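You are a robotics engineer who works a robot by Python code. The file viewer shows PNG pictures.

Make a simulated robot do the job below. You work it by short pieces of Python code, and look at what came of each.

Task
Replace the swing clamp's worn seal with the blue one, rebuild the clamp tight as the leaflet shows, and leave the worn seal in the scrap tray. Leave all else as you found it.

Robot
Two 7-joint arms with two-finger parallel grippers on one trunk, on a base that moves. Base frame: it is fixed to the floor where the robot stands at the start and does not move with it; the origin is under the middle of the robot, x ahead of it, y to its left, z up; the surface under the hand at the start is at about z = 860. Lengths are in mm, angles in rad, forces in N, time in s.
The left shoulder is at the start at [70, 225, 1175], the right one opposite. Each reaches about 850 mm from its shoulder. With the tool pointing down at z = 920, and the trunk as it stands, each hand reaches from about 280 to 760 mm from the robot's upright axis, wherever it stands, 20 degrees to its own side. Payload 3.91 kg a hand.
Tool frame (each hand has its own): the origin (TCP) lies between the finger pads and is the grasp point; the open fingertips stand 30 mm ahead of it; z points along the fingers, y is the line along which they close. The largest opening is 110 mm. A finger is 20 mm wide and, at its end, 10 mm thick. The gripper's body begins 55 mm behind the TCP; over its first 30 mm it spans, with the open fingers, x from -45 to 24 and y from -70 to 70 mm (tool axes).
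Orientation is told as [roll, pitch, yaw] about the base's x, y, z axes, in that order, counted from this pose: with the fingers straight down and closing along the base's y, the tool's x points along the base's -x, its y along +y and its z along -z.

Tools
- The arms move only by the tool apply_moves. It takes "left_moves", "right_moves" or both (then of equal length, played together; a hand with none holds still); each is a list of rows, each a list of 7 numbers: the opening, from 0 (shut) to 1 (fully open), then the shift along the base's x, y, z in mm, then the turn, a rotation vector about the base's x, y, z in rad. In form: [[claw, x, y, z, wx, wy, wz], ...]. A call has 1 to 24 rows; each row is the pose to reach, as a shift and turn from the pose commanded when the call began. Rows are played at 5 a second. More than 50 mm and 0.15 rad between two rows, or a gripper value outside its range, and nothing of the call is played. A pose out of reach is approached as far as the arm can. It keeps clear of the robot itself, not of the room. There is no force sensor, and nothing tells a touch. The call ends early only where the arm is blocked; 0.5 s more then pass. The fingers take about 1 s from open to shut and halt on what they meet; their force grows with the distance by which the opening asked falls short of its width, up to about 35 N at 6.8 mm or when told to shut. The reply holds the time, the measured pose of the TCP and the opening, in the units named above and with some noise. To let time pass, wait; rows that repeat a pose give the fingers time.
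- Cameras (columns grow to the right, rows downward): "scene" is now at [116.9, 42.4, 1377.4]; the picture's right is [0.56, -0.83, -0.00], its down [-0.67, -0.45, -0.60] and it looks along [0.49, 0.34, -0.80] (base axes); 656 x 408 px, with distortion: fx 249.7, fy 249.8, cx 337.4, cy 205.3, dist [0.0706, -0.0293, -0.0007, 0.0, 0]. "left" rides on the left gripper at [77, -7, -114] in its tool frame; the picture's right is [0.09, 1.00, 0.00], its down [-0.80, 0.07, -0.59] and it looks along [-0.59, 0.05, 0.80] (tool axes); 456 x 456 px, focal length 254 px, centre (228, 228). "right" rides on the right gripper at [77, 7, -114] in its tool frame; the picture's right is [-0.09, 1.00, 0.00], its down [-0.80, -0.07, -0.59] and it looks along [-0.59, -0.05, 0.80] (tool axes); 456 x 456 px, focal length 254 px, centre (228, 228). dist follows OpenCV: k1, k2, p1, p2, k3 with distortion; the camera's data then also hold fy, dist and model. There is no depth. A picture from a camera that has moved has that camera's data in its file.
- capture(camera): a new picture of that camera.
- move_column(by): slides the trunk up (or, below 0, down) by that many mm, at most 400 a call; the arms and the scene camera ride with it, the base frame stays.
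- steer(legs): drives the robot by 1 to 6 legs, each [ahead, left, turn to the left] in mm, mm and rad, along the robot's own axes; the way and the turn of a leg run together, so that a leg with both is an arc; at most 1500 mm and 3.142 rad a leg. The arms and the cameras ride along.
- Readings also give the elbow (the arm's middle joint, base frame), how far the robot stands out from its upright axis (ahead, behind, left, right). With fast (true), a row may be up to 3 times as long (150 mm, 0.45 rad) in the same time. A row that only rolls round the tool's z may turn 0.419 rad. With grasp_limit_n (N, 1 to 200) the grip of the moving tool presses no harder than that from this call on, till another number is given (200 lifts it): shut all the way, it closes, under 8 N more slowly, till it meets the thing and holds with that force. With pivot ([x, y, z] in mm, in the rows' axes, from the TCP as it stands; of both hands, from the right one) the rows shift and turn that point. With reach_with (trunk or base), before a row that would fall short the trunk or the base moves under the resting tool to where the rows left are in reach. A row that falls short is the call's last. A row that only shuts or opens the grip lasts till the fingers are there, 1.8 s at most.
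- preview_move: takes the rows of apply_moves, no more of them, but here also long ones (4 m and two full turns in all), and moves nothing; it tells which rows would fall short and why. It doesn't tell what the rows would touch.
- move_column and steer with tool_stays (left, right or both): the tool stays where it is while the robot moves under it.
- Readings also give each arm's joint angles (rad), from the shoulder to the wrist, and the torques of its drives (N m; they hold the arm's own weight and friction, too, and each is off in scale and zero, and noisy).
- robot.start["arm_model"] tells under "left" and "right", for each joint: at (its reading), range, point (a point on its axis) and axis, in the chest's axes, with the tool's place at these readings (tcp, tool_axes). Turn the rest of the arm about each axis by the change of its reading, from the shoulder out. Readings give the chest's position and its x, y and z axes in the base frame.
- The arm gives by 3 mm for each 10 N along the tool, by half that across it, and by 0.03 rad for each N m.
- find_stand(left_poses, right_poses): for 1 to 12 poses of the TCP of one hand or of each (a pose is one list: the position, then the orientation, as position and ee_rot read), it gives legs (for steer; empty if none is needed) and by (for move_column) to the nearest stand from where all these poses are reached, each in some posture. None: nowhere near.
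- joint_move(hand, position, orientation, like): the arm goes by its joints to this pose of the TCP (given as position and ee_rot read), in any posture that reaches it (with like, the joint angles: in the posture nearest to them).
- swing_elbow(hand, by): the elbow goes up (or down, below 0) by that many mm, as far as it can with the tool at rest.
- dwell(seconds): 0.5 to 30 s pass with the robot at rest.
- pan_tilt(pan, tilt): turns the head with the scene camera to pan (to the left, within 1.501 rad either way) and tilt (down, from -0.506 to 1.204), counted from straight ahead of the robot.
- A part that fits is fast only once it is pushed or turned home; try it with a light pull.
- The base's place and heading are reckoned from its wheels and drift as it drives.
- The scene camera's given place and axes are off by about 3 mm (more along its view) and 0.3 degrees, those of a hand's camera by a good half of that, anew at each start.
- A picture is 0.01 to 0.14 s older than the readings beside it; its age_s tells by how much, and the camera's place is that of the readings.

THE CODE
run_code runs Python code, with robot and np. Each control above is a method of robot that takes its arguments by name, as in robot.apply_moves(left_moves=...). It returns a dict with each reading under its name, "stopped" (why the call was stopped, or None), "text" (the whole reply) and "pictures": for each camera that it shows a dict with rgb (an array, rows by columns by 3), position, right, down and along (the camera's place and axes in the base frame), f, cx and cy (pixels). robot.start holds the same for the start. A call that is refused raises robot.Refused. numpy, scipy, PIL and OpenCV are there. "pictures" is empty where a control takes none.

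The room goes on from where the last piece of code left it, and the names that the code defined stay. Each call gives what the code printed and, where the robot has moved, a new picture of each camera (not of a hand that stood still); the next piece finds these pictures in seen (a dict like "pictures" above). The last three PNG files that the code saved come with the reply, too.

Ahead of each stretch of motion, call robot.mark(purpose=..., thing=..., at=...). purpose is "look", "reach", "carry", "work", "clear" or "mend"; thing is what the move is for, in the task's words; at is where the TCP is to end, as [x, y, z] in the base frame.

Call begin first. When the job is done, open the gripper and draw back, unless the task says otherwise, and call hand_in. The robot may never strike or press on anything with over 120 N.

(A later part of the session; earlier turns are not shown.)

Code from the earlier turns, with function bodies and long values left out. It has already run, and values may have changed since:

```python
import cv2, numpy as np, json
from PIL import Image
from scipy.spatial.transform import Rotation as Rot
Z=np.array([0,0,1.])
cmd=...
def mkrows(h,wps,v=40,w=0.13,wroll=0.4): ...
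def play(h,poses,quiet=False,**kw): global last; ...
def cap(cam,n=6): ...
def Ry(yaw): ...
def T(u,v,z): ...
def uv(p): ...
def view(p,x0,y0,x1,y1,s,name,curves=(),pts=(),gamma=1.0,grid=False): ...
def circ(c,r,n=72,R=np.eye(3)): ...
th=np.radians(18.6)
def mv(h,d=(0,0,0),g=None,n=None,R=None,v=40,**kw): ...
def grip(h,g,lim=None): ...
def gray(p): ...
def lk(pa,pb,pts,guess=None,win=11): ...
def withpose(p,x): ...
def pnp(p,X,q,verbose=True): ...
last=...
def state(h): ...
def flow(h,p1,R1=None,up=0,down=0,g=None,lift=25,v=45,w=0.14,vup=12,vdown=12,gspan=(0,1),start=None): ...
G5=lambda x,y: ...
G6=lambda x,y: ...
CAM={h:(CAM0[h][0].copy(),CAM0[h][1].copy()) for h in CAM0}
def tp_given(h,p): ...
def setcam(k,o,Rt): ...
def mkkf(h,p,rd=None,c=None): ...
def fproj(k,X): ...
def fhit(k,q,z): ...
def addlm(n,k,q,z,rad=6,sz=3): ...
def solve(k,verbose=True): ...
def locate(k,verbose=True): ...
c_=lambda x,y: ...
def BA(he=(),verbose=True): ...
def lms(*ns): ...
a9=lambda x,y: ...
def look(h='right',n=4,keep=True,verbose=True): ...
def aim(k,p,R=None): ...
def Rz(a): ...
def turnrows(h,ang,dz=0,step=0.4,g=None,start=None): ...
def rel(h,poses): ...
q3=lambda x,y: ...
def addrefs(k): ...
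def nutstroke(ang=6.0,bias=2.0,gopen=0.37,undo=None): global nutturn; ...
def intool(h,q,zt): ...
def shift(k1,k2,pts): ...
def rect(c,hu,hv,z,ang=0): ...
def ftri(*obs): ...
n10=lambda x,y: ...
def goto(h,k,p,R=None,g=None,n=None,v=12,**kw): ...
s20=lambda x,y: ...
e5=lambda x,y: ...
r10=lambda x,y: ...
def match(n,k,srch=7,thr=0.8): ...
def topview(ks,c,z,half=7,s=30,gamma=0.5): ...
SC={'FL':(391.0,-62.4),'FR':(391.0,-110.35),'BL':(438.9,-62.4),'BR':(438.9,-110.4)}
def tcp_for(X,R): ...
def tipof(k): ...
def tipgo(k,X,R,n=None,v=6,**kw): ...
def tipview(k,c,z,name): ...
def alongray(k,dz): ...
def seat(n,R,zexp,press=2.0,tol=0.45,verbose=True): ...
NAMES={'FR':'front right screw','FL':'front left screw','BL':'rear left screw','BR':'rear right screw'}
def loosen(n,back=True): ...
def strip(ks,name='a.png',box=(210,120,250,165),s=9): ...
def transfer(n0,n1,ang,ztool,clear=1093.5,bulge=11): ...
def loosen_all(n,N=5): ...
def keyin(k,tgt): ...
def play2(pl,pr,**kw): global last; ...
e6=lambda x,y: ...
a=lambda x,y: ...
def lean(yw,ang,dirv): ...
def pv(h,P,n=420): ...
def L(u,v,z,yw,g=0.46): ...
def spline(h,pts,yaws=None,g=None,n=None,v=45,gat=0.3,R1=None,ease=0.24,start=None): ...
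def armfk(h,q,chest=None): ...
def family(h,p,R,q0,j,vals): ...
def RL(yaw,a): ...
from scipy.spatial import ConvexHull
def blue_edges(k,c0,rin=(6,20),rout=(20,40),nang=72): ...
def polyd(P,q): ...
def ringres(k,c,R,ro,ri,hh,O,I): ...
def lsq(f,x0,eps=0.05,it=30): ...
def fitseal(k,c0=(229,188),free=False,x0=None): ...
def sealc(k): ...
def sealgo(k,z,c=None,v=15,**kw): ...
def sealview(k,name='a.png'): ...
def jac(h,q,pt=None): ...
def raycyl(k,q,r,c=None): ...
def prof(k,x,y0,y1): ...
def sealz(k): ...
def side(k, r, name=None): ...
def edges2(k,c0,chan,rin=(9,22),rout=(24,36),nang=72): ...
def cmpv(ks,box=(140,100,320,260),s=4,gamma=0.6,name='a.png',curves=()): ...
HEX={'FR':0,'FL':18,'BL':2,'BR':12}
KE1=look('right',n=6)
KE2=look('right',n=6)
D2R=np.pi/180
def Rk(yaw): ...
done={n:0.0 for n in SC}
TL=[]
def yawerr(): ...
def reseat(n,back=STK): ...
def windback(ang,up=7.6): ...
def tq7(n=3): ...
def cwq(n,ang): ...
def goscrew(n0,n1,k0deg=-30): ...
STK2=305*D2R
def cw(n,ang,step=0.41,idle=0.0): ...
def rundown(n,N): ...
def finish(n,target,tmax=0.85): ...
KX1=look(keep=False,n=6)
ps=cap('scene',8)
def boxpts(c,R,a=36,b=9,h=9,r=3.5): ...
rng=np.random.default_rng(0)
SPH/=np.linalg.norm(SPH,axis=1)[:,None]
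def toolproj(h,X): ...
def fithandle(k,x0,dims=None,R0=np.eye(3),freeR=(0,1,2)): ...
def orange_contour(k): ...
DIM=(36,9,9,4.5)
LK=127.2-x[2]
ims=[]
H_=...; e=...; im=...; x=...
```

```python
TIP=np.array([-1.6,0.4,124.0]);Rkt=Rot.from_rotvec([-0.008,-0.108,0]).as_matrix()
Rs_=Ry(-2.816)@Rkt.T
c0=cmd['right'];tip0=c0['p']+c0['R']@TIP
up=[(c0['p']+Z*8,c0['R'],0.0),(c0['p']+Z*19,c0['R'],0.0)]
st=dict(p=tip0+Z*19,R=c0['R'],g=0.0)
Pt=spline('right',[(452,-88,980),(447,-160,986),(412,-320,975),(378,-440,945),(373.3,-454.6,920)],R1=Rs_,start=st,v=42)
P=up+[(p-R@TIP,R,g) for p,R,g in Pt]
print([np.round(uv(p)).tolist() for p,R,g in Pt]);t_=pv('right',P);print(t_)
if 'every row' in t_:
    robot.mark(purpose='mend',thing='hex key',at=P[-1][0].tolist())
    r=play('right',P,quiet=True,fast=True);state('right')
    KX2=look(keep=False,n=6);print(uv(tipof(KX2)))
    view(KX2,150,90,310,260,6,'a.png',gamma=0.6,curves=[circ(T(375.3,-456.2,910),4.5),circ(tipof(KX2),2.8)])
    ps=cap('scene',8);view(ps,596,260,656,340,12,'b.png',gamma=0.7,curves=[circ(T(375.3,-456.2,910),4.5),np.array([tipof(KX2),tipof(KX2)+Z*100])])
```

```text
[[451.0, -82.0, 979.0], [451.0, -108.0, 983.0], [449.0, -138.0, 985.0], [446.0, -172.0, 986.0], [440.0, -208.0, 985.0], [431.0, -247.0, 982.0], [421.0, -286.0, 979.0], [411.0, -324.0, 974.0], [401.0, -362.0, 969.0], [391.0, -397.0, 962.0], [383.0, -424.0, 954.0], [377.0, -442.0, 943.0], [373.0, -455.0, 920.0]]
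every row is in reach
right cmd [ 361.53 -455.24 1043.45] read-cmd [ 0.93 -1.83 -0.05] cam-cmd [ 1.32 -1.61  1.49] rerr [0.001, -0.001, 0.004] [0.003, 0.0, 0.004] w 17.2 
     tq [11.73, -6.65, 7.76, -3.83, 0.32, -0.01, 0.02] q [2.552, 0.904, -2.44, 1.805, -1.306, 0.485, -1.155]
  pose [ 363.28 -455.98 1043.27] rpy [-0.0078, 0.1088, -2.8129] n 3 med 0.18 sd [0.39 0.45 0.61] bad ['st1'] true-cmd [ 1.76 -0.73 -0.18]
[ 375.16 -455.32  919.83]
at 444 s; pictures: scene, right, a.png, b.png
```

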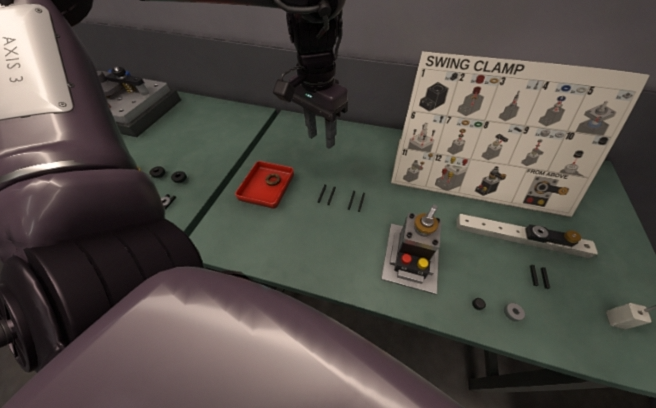

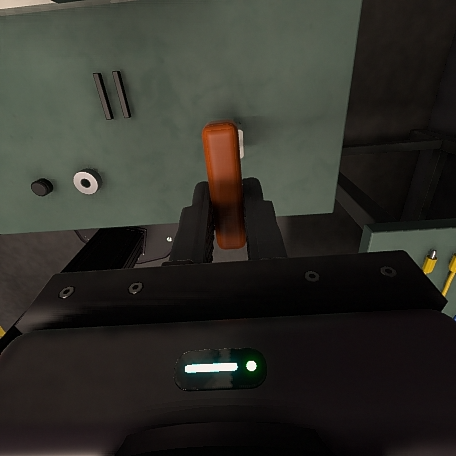

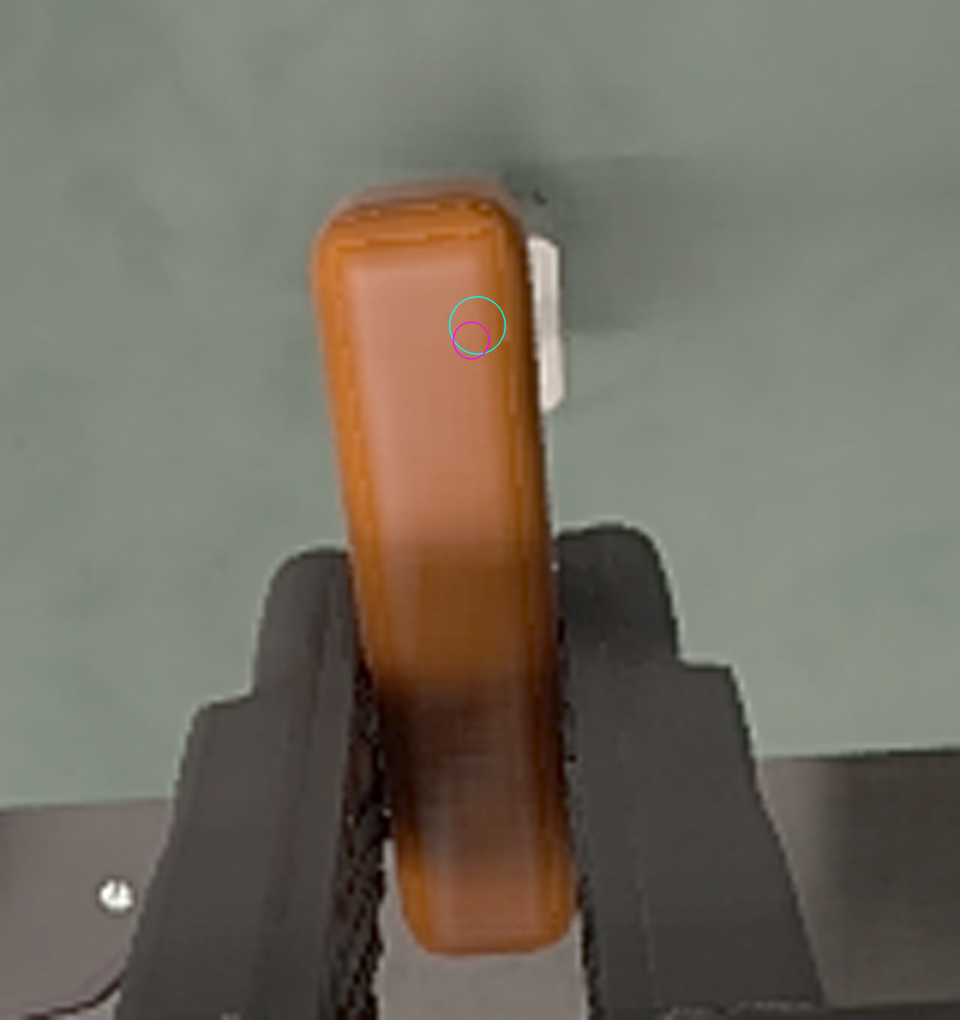

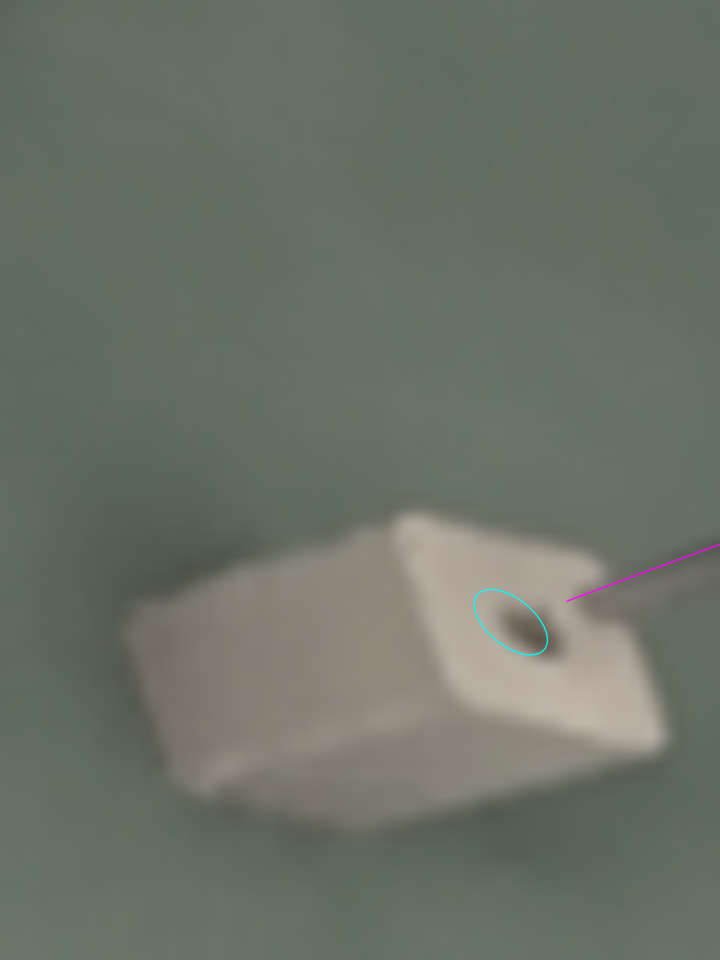

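```python
e=T(375.3,-456.2,0)-tipof(KX2);e[2]=0;c=cmd['right'];z0=tipof(KX2)[2]
play('right',[(c['p']+e+Z*(914-z0),c['R'],0),(c['p']+e+Z*(909-z0),c['R'],0),(c['p']+e+Z*(904-z0),c['R'],0)],quiet=True)
state('right');k=look(keep=False);print('tip',uv(tipof(k)))
if tipof(k)[2]<906 and (np.array(last['right_position'])-cmd['right']['p'])[2]<2:
    mv('right',(0,0,866.2-tipof(k)[2]),v=12);state('right');k=look(keep=False);print('tip',uv(tipof(k)))
KX3=k
ps=cap('scene',8);view(ps,596,260,656,340,12,'b.png',gamma=0.7)
```

```text
right cmd [ 361.67 -456.12 1027.62] read-cmd [ 1.26 -1.74 -1.62] cam-cmd [-0.34 -0.63  0.7 ] rerr [0.001, -0.001, 0.004] [0.004, -0.0, 0.004] w 17.2 
     tq [12.25, -5.87, 7.69, -3.68, 0.33, -0.07, 0.04] q [2.522, 0.922, -2.445, 1.819, -1.279, 0.452, -1.148]
  pose [ 362.79 -456.49 1026.41] rpy [-0.0086, 0.1088, -2.8116] n 3 med 0.30 sd [0.35 0.44 0.59] bad ['st1'] true-cmd [ 1.13 -0.36 -1.21]
tip [ 374.66 -455.71  902.97]
right cmd [ 361.67 -456.12  990.85] read-cmd [ 0.91 -1.52 -0.95] cam-cmd [ 0.53 -2.11  0.76] rerr [0.003, -0.0, 0.004] [0.006, 0.002, 0.004] w 17.2 
     tq [13.02, -5.51, 7.67, -3.03, 0.27, -0.07, -0.01] q [2.405, 0.972, -2.395, 1.833, -1.255, 0.358, -1.145]
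  pose [ 362.99 -456.89  989.93] rpy [-0.0105, 0.1081, -2.8113] n 2 med 0.18 sd [0.24 0.26 0.5 ] bad [] true-cmd [ 1.32 -0.77 -0.92]
tip [ 374.77 -455.88  866.49]
at 446 s; pictures: scene, right, b.png
```

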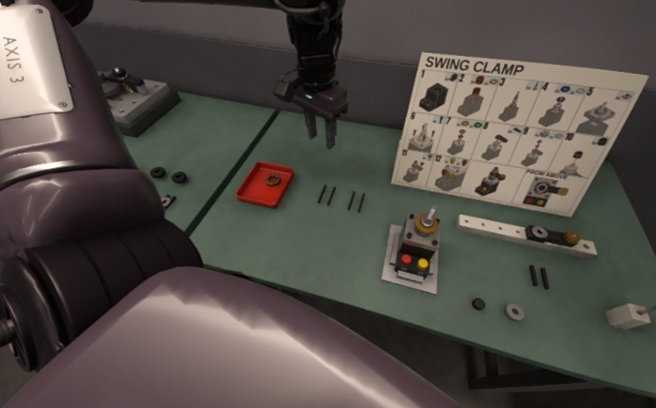

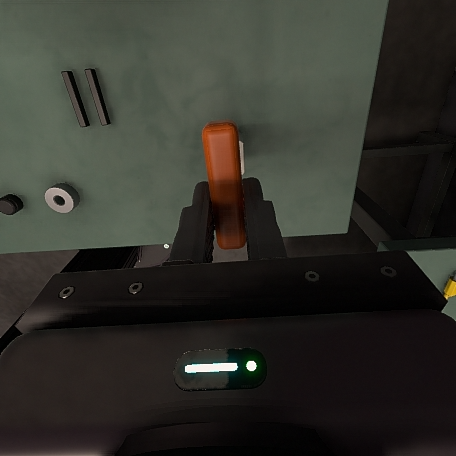

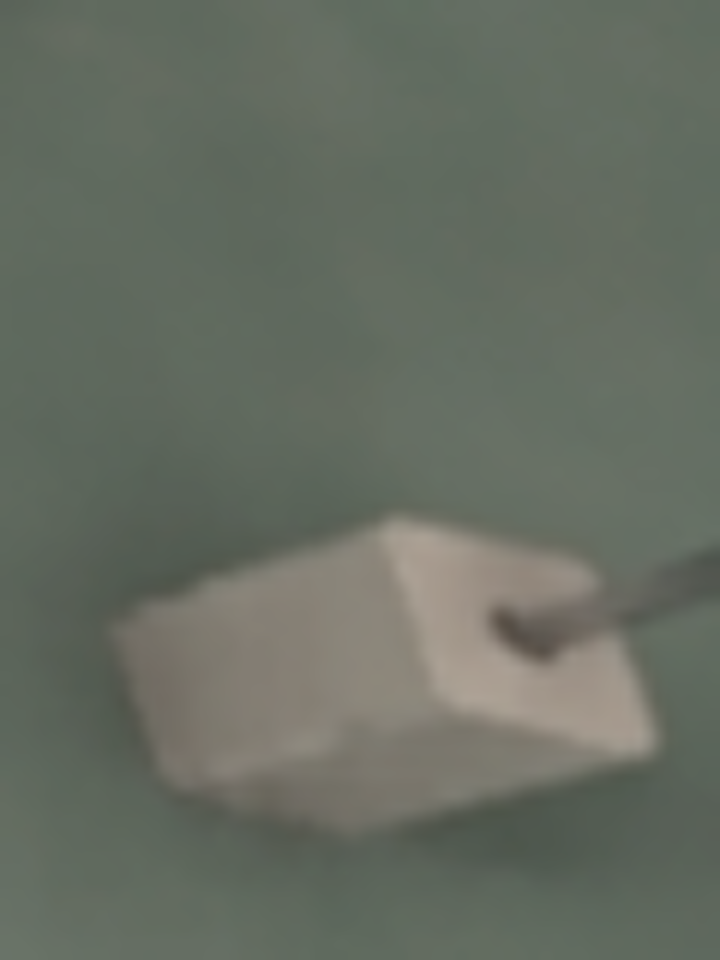

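```python
r=mv('right',(0,0,-1.0),n=1);r=grip('right',0.88)
k=look(keep=False)
Re=Ry(-2.812+np.pi/2);pc,_=aim(k,T(374.6,-456.3,992.0))
P=mkrows('right',[dict(p=pc,R=Re,n=7)]);t_=pv('right',P);print(t_)
if 'every row' in t_:
    r=play('right',P,quiet=True,fast=True);state('right')
    KX4=look(keep=False,n=6);cmpv([KE1,KX4],box=(140,110,320,250),s=4)
    x,e,(H_,R_),C_=fithandle(KX4,[0,0,19,0],dims=DIM,R0=Rot.from_rotvec([0,0,np.pi/2]).as_matrix(),freeR=(2,));print(x,x[3]/40,e)
    x,e,(H_,R_),C_=fithandle(KE2,[0,0,19,0],dims=DIM,R0=Rot.from_rotvec([0,0,np.pi/2]).as_matrix(),freeR=(2,));print('ref',x,x[3]/40,e)
```

```text
pose [ 362.23 -457.09  989.89] rpy [-0.0092, 0.1085, -2.8125] n 2 med 0.09 sd [0.24 0.24 0.5 ] bad [] true-cmd [ 0.56 -0.97  0.04]
every row is in reach
right cmd [ 374.04 -455.33  991.96] read-cmd [1.41 0.26 0.44] cam-cmd [ 1.17 -2.59  2.12] rerr [0.006, 0.002, 0.002] [0.003, 0.007, 0.002] w 97.3 
     tq [13.13, -4.5, 7.2, -3.8, 0.06, -0.05, 0.05] q [2.396, 0.785, -2.484, 1.714, -1.227, 0.51, -2.716]
  pose [ 375.33 -456.02  993.18] rpy [-0.0011, 0.0053, -1.2389] n 0 med 9.00 sd [0.78 0.78 0.78] bad [] true-cmd [ 1.29 -0.69  1.22]
[-1.08 -1.19 17.64 -0.27] -0.006632849720875416 0.1505986493904623
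ref [-1.28  0.39 18.22 -0.02] -0.0003892106299592835 0.1666552326314597
at 449 s; pictures: scene, right, a.png
```

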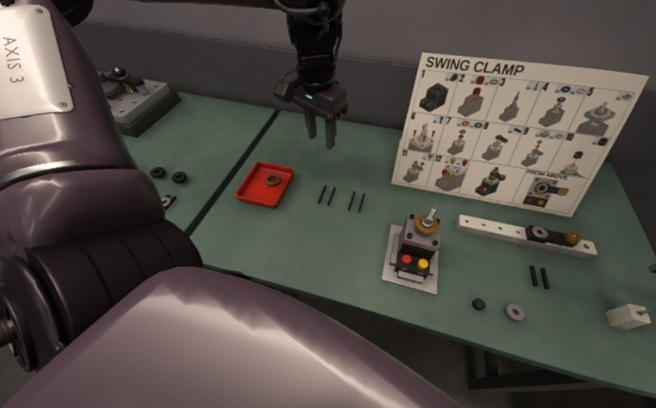

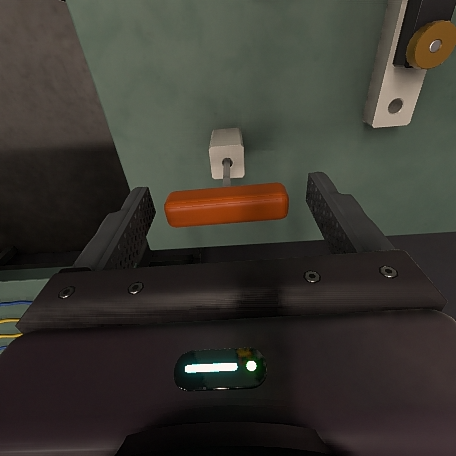

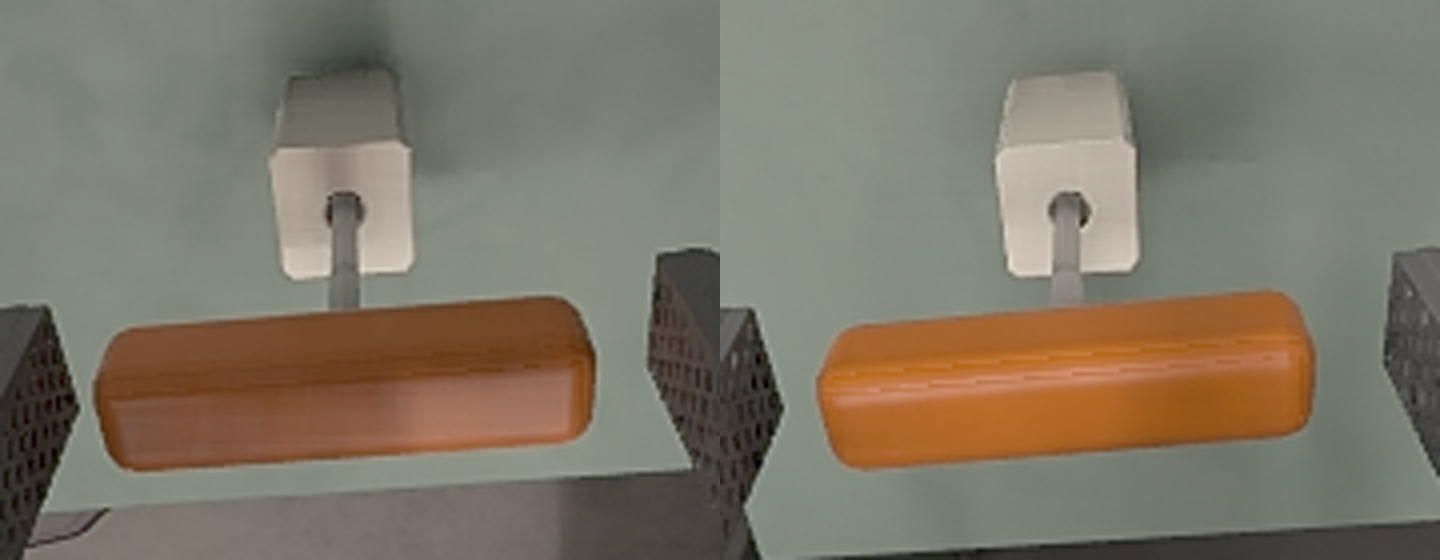

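```python
r=mv('right',(-1.3,0,0.2),n=1);r=grip('right',0.0,200);state('right')
KX5=look(keep=False,n=6,verbose=False);cmpv([KE2,KX5],box=(140,110,320,250),s=4)
x,e,(H_,R_),C_=fithandle(KX5,[0,0,19,0],dims=DIM,R0=Rot.from_rotvec([0,0,np.pi/2]).as_matrix(),freeR=(2,));print(x,x[3]/40,e)
TIP=np.array([0.6,0.6,127.2]);TW=0
c0=cmd['right'];Re=Ry(th+(-90+HEX['FL'])*D2R);pe=tcp_for(T(*SC['FL'],0),Re)-T(1.0,-1.5,0)
up=[(c0['p']+Z*z,c0['R'],0.0) for z in(15,38,60)];st=dict(p=up[-1][0],R=c0['R'],g=0.0);q=uv(pe)
P=up+spline('right',[(373,-420,1075),(372,-280,1098),(372,-130,1100),(378,-80,1098),(q[0],q[1],1091)],R1=Re,start=st)
print([np.round(uv(p)).tolist() for p,R,g in P]);print(pv('right',P))
```

```text
right cmd [ 372.74 -455.33  992.16] read-cmd [ 0.62 -1.9   0.44] cam-cmd [ 2.08 -1.86  1.8 ] rerr [-0.0, 0.001, 0.002] [-0.003, 0.004, -0.001] w 71.0 
     tq [13.04, -4.58, 6.5, -3.22, 0.14, 0.19, 0.01] q [2.398, 0.784, -2.482, 1.719, -1.232, 0.503, -2.709]
[ 0.2  -0.12 16.61 -0.42] -0.010561258619942364 0.13406425400943936
[[373.0, -455.0, 1007.0], [373.0, -455.0, 1030.0], [373.0, -455.0, 1052.0], [373.0, -434.0, 1068.0], [373.0, -409.0, 1078.0], [373.0, -378.0, 1086.0], [372.0, -342.0, 1092.0], [372.0, -302.0, 1097.0], [372.0, -260.0, 1098.0], [372.0, -219.0, 1099.0], [372.0, -179.0, 1100.0], [372.0, -143.0, 1100.0], [373.0, -111.0, 1100.0], [377.0, -83.0, 1098.0], [390.0, -62.0, 1091.0]]
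every row is in reach
at 451 s; pictures: scene, right, a.png
```

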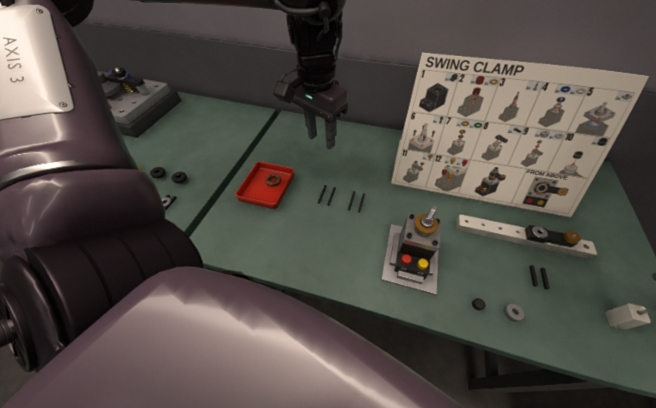

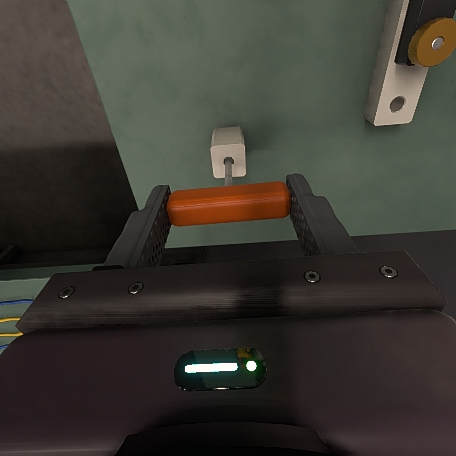

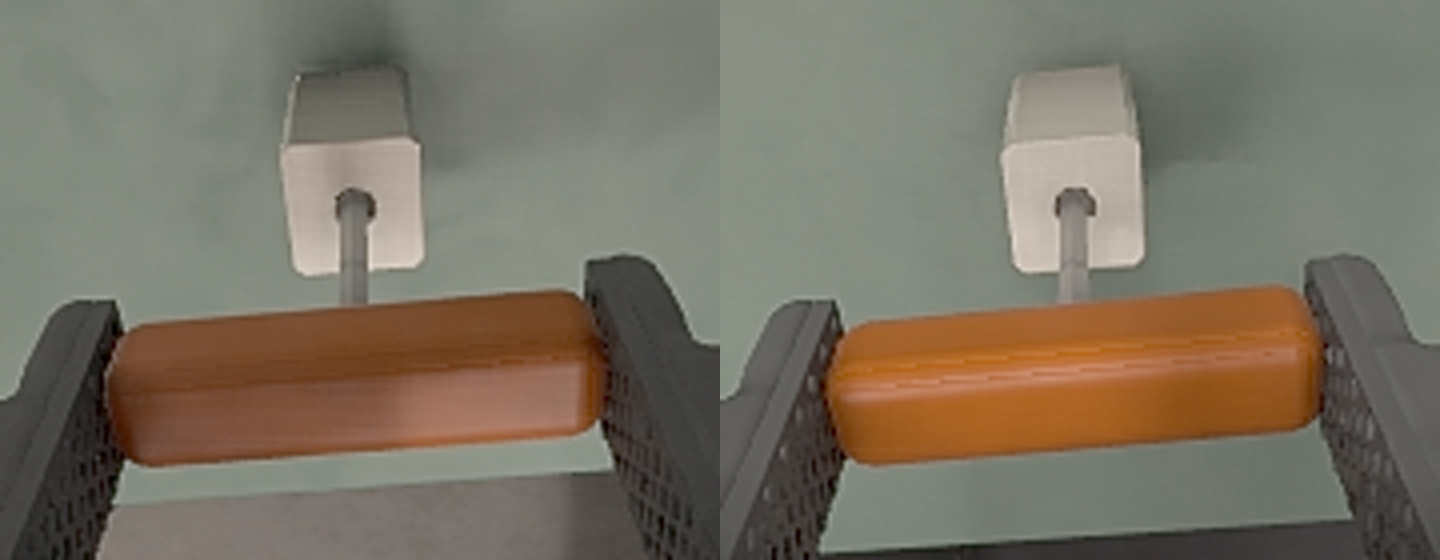

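```python
robot.mark(purpose='carry',thing='hex key',at=P[-1][0].tolist())
r=play('right',P,quiet=True);state('right')
k=look(n=6);print(uv(tipof(k)));tipview(k,SC['FL'],959,'a.png')
```

```text
right cmd [ 389.52  -61.56 1091.  ] read-cmd [ 0.59 -2.24 -1.3 ] cam-cmd [ 1.54 -2.63  0.84] rerr [0.003, 0.002, 0.002] [0.0, 0.003, 0.001] w 71.0 
     tq [11.89, 5.58, 5.3, -5.77, 0.06, 0.06, -0.02] q [2.442, 0.044, -1.888, 1.712, -1.147, 0.82, -2.072]
  pose [ 390.03  -63.47 1090.87] rpy [0.0007, 0.0033, -0.9301] n 8 med 0.26 sd [0.38 0.39 0.44] bad ['k2'] true-cmd [ 0.51 -1.91 -0.13]
[390.36 -62.29 963.67]
at 456 s; pictures: scene, right, a.png
```

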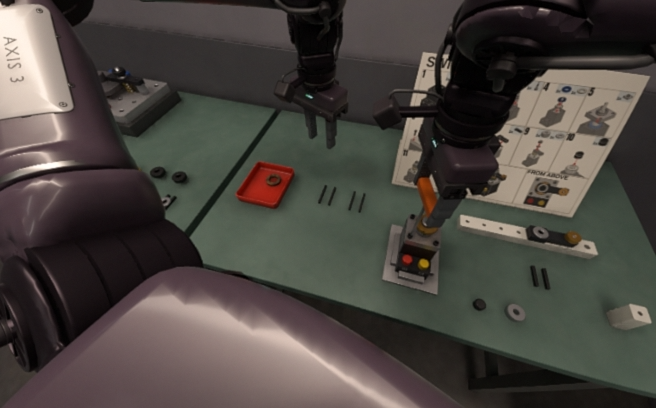

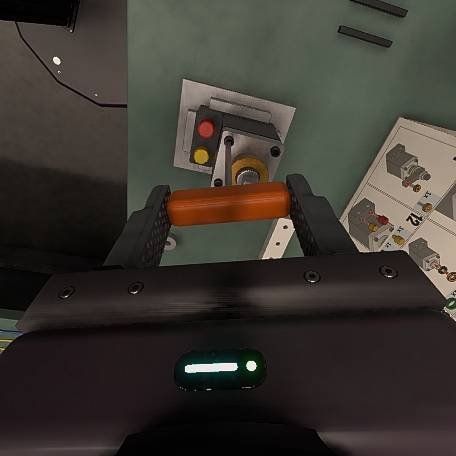

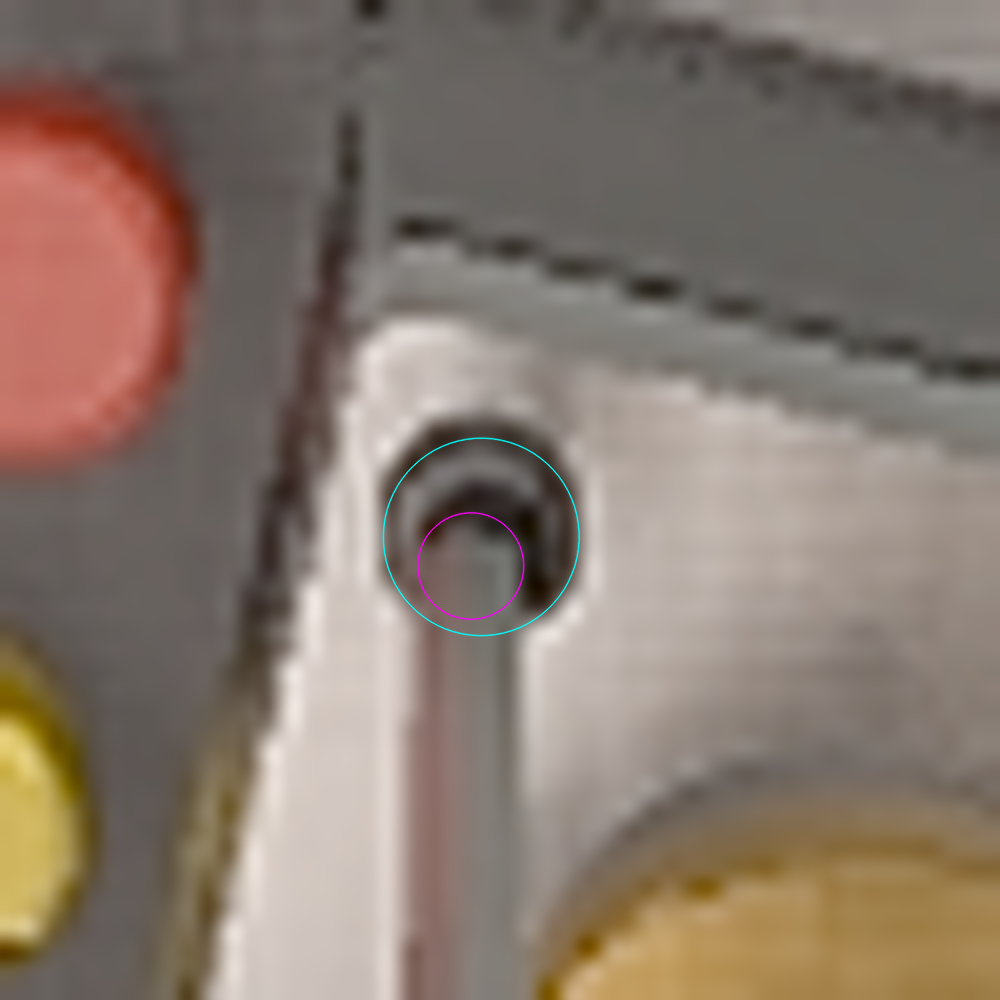

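```python
def okgrip(): return abs(last['right_gripper_width']-71.1)<1.2
def rundown(n,N):
    for i in range(N):
        if not okgrip() or last['right_joint torques'][6]>0.12: print('check');return False
        if not reseat(n,STK2): return False
        cw(n,STK2,idle=5*D2R)
    return True
if reseat('FL',back=0):
    k=cw('FL',280*D2R)
    rundown('FL',3)
strip(TL[-8:],s=4)
```

```text
hover tip [390.37 -62.28 963.67] err [ 0.53 -0.02] n 8; seated z 1084.40 (exp 1083.20) tip [390.86 -61.29 957.21] z-cmd 3.07 free -0.13
NOT SEATED
at 457 s; pictures: scene, right, a.png
```

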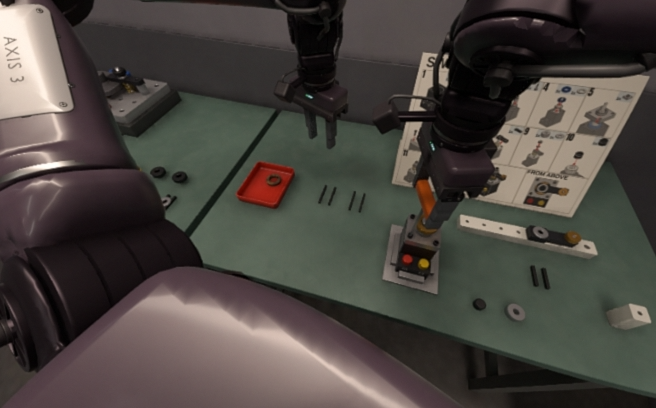

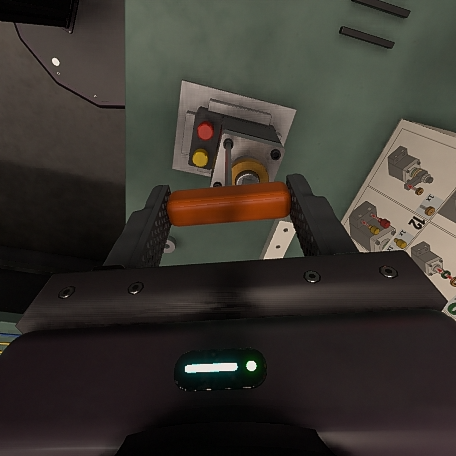

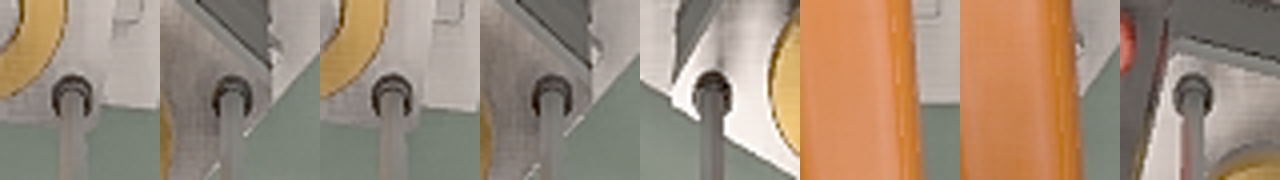

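```python
k=cw('FL',280*D2R);tipview(k,SC['FL'],958.2,'a.png')
```

```text
FL turns 0.778 z 1083.82 dz 0.62 tip [389.94 -62.32] z-cmd 3.26 n 16 q7 2.761 tq7 0.06 yawerr -0.000 w 71.0
at 459 s; pictures: scene, right, a.png
```

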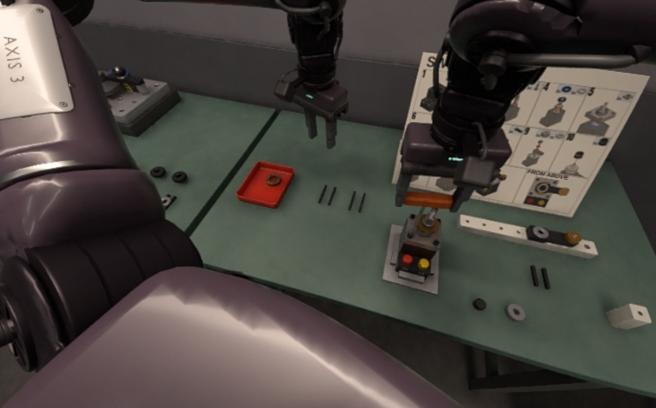

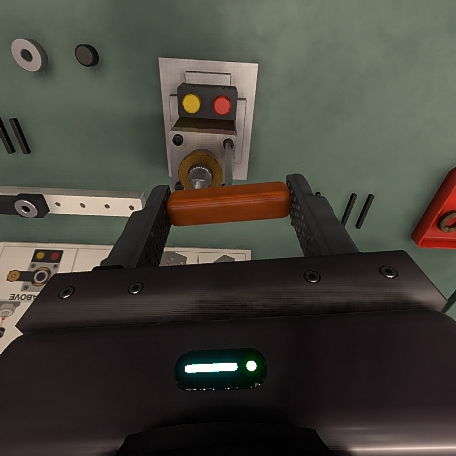

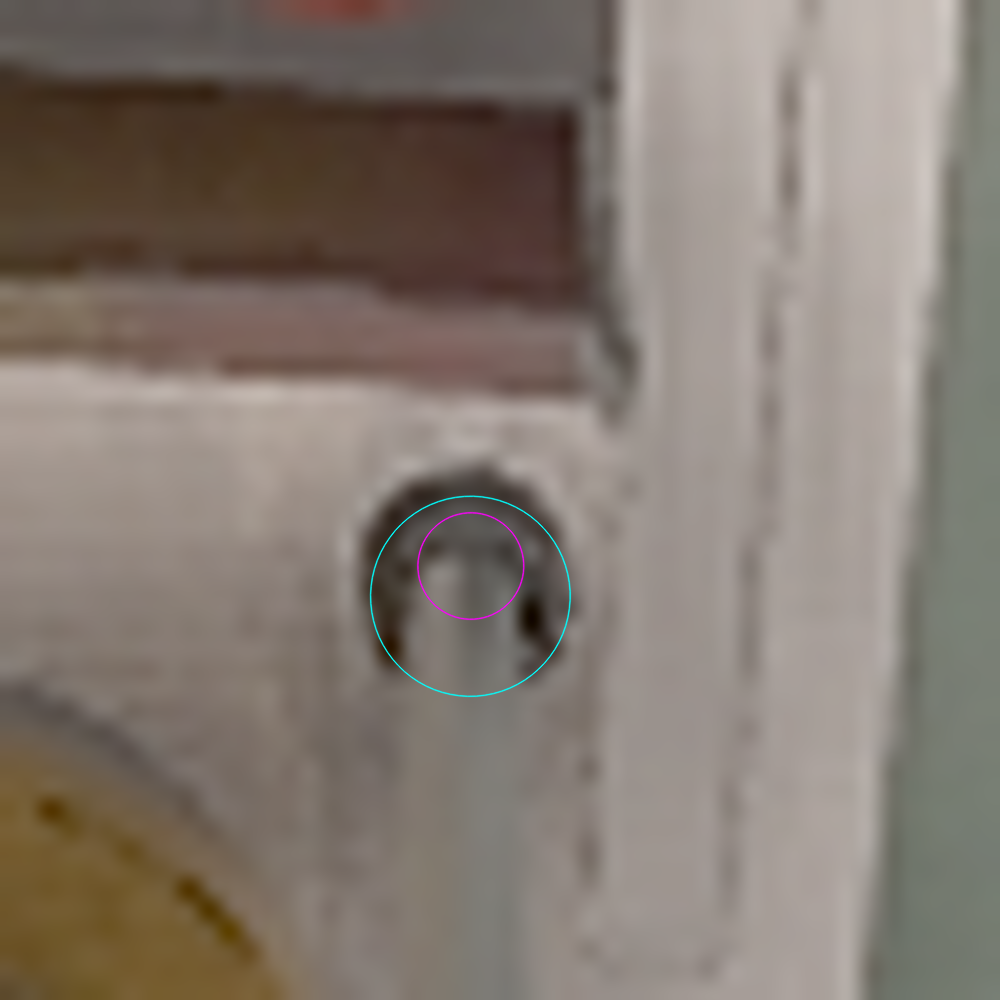

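```python
rundown('FL',1)
strip(TL[-4:],s=8)
k=TL[-1]
Image.fromarray(np.hstack([topview([k],SC[n],z,half=9,s=16,gamma=0.45) for n,z in(('FL',957.5),('FR',955))])).save('b.png')
```

```text
hover tip [391.03 -62.56 961.78] err [-0.13  0.26] n 13; seated z 1087.63 (exp 1083.82) tip [391.58 -62.28 960.43] z-cmd 6.64 free 0.83
NOT SEATED
at 464 s; pictures: scene, right, a.png, b.png
```

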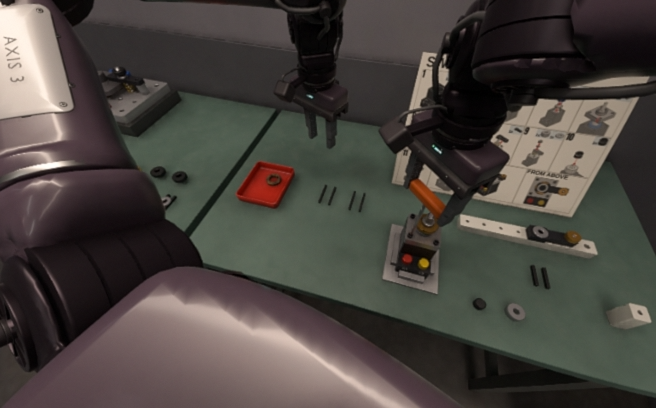

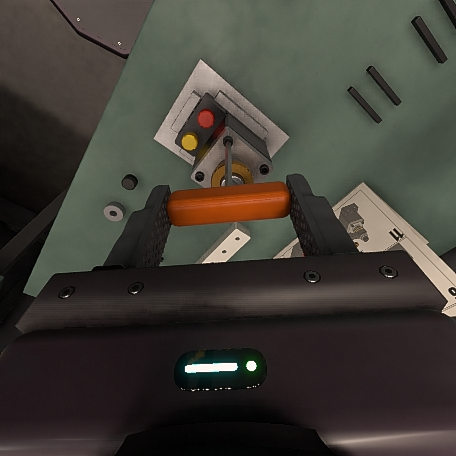

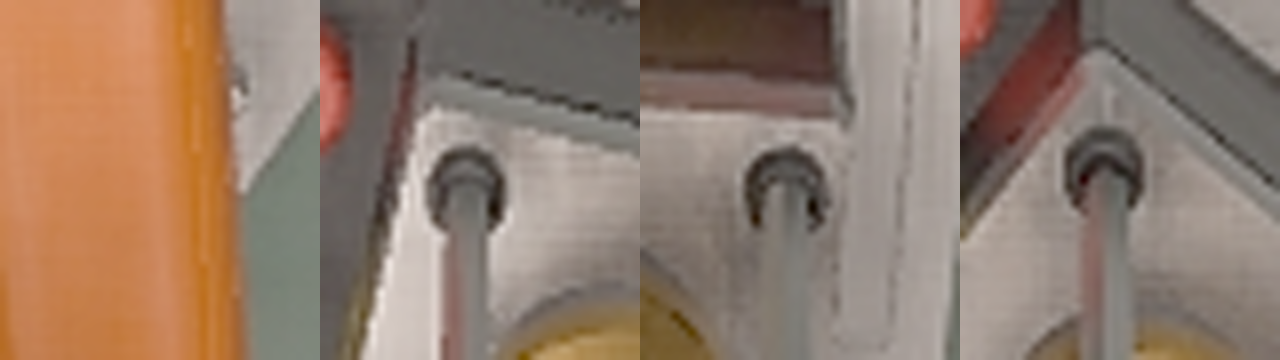

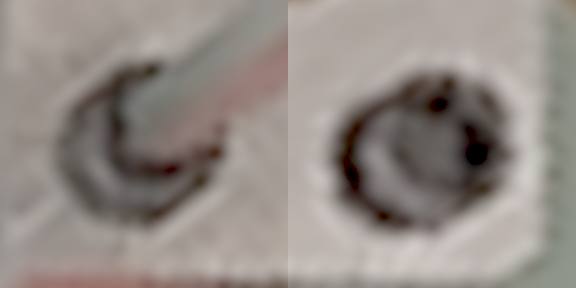

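```python
k=look(keep=False,n=8);KY0=k
view(k,215,128,242,158,32,'a.png',curves=[circ(T(*SC['FL'],960),4.7),circ(tipof(k),2.6)],gamma=0.5)
view(k,215,128,242,158,32,'b.png',gamma=0.5)
print(uv(k['Rt'][:,0]),uv(k['Rt'][:,1]))
```

```text
pose [ 391.17  -62.94 1087.63] rpy [0.0012, -0.0031, -0.5008] n 13 med 0.23 sd [0.35 0.35 0.31] bad ['k2', 'b6'] true-cmd [ 1.25 -1.62  6.65]
[-0.68  0.73 -0.  ] [0.73 0.68 0.  ]
at 464 s; pictures: a.png, b.png
```

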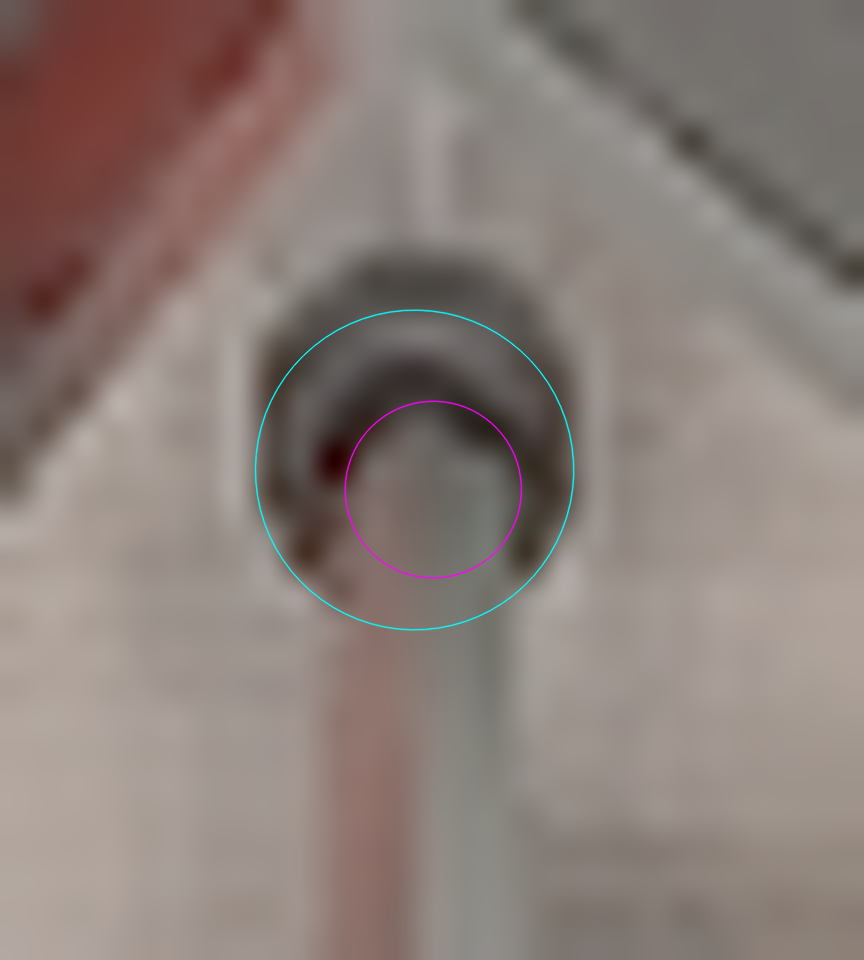

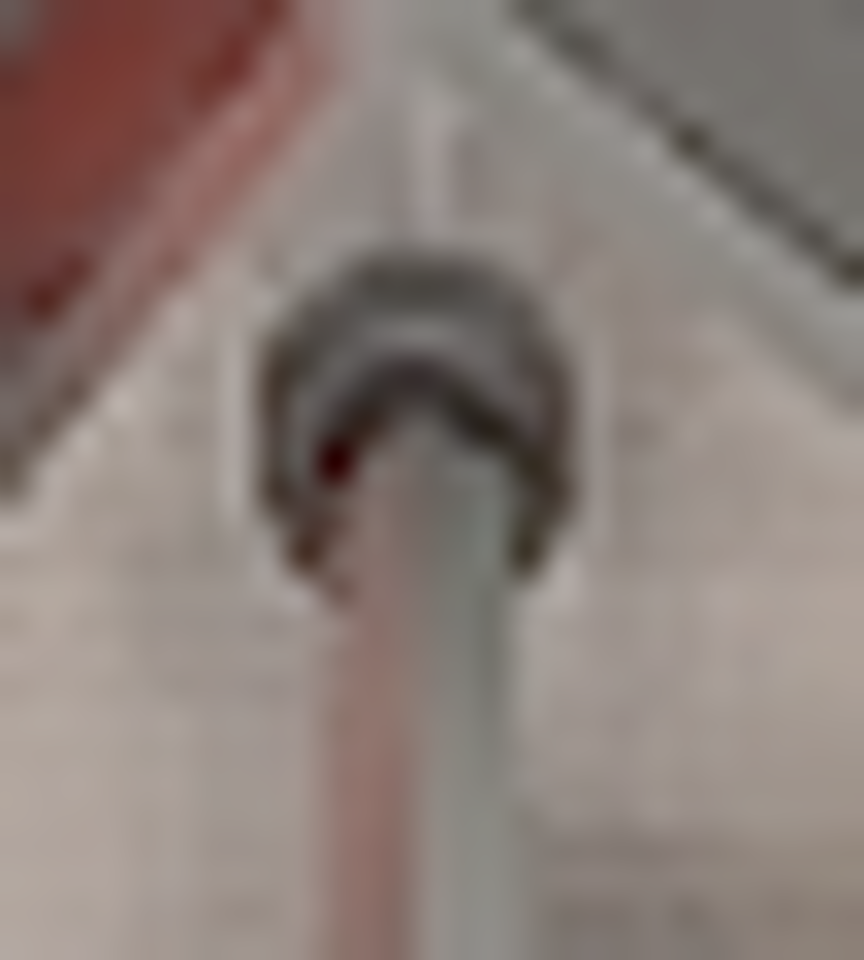

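```python
TIP=np.array([0.25,0.5,127.8])
robot.mark(purpose='mend',thing=NAMES['FL'],at=T(*SC['FL'],1083.8).tolist())
c=cmd['right'];play('right',[(c['p']+Z*4,c['R'],0),(c['p']+T(-0.6,0.3,7.2),c['R'],0)],quiet=True)
k=look(keep=False,n=6);print(uv(tipof(k)))
view(k,215,128,242,158,32,'a.png',curves=[circ(T(*SC['FL'],959.7),4.7),circ(tipof(k),2.6)],gamma=0.5)
```

```text
pose [ 390.93  -62.78 1088.8 ] rpy [-0.0002, 0.0017, -0.4995] n 13 med 0.21 sd [0.35 0.35 0.3 ] bad ['k2', 'b6'] true-cmd [ 1.61 -1.76  0.61]
[390.96 -62.12 961.  ]
at 464 s; pictures: scene, a.png
```

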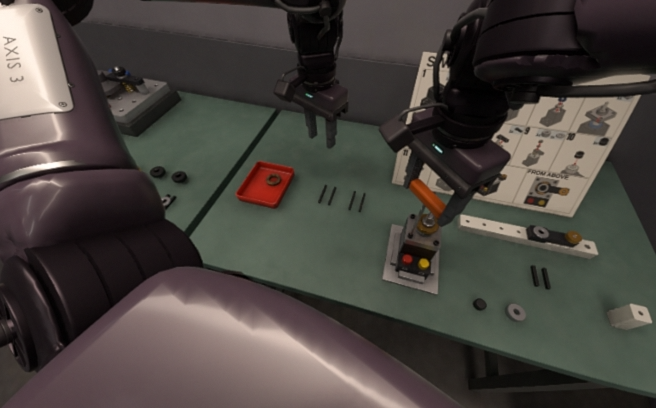

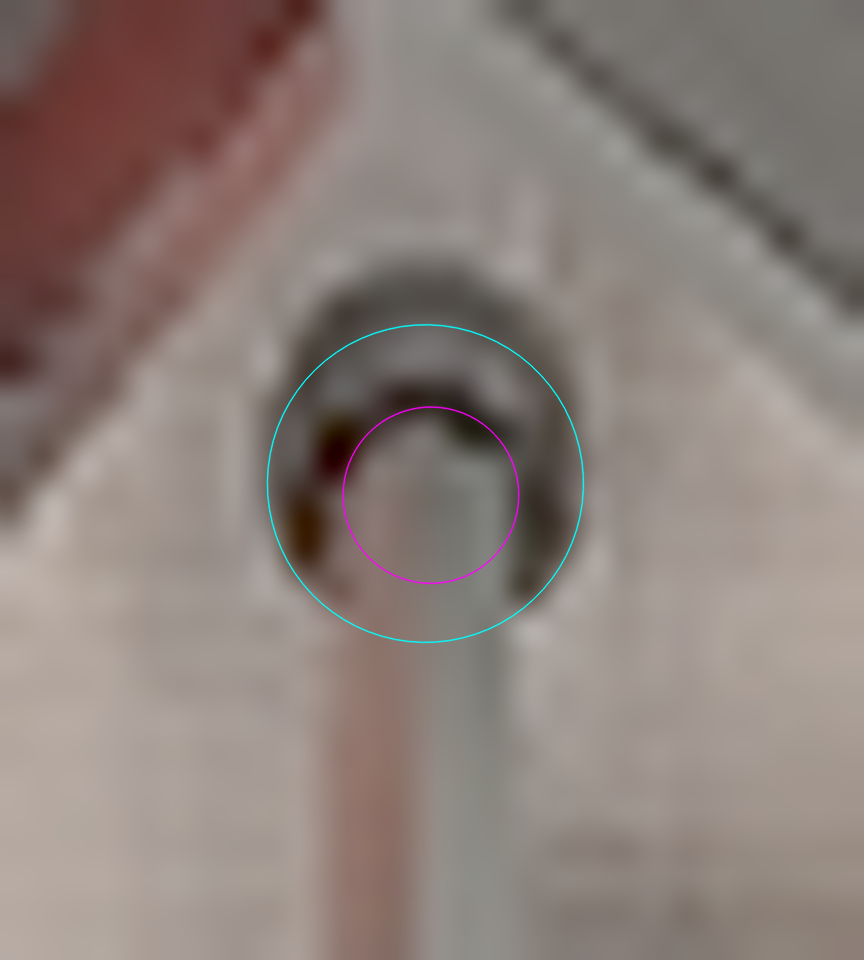

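```python
robot.mark(purpose='work',thing=NAMES['FL'],at=T(*SC['FL'],1083.8).tolist())
c=cmd['right'];play('right',[(c['p']+T(-0.3,0.1,-2.5),c['R'],0),(c['p']+T(-0.3,0.1,-5),c['R'],0),(c['p']+T(-0.3,0.1,-7),c['R'],0)],quiet=True)
k=look(keep=False,n=3);TL.append(k);print(uv(tipof(k)))
if k['o'][2]<1085:
    k=cw('FL',STK2,idle=5*D2R)
strip(TL[-4:],s=8)
```

```text
pose [ 390.57  -62.3  1084.11] rpy [-0.0005, 0.0009, -0.4918] n 13 med 0.23 sd [0.34 0.35 0.3 ] bad ['k2', 'b6'] true-cmd [ 1.55 -1.38  2.92]
[390.64 -61.73 956.31]
FL turns 1.611 z 1082.72 dz -1.10 tip [390.19 -62.24] z-cmd 2.36 n 16 q7 2.765 tq7 0.03 yawerr -0.005 w 71.0
at 468 s; pictures: scene, right, a.png
```

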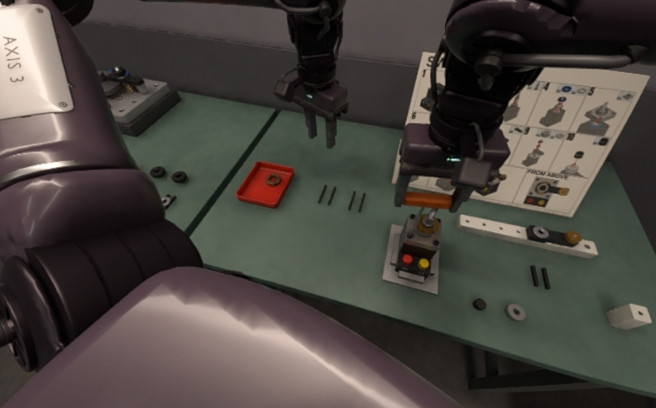

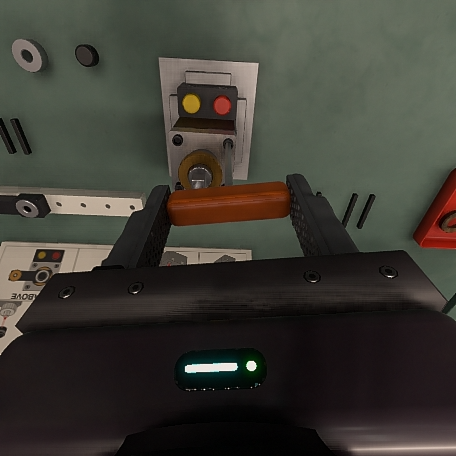

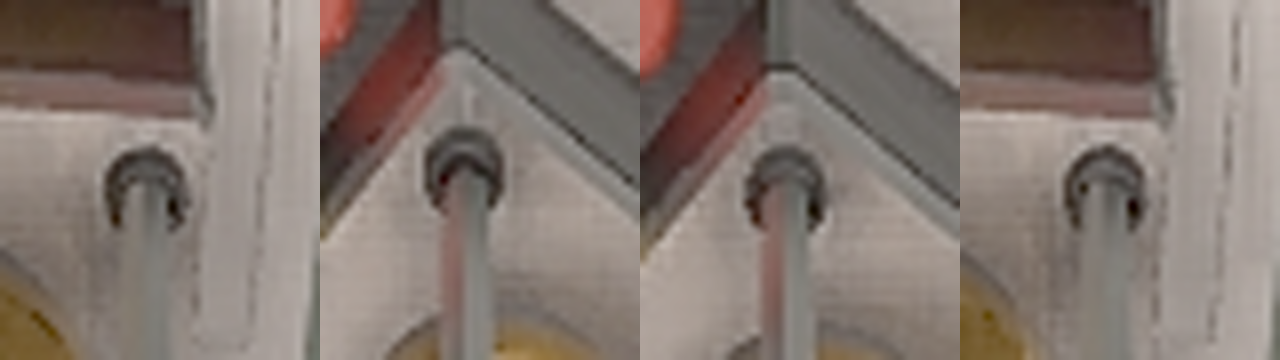

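```python
if rundown('FL',2) and okgrip() and reseat('FL',STK2):
    k=cw('FL',(3.85*2*np.pi-done['FL'])+5*D2R,idle=5*D2R)
strip(TL[-6:],s=5)
```

```text
hover tip [390.69 -62.45 961.67] err [0.21 0.15] n 13; seated z 1083.06 (exp 1082.72) tip [390.79 -61.75 955.26] z-cmd 3.86 free 1.52
FL turns 2.444 z 1081.96 dz -0.76 tip [390.38 -62.33] z-cmd 3.59 n 16 q7 2.766 tq7 0.04 yawerr -0.000 w 71.0 
   hover tip [390.43 -62.51 959.33] err [0.47 0.21] n 13; seated z 1082.51 (exp 1081.96) tip [390.66 -61.8  954.71] z-cmd 3.71 free 1.16
FL turns 3.278 z 1081.23 dz -0.73 tip [390.49 -62.3 ] z-cmd 3.27 n 16 q7 2.759 tq7 0.05 yawerr 0.004 w 71.0 
   hover tip [390.65 -61.73 958.67] err [ 0.25 -0.57] n 13; seated z 1081.79 (exp 1081.23) tip [390.71 -61.65 954.  ] z-cmd 3.48 free 0.91
FL turns 3.850 z 1081.06 dz -0.17 tip [390.8  -63.21] z-cmd 3.31 n 7 q7 1.133 tq7 -0.02 yawerr 0.004 w 71.0
at 490 s; pictures: scene, right, a.png
```

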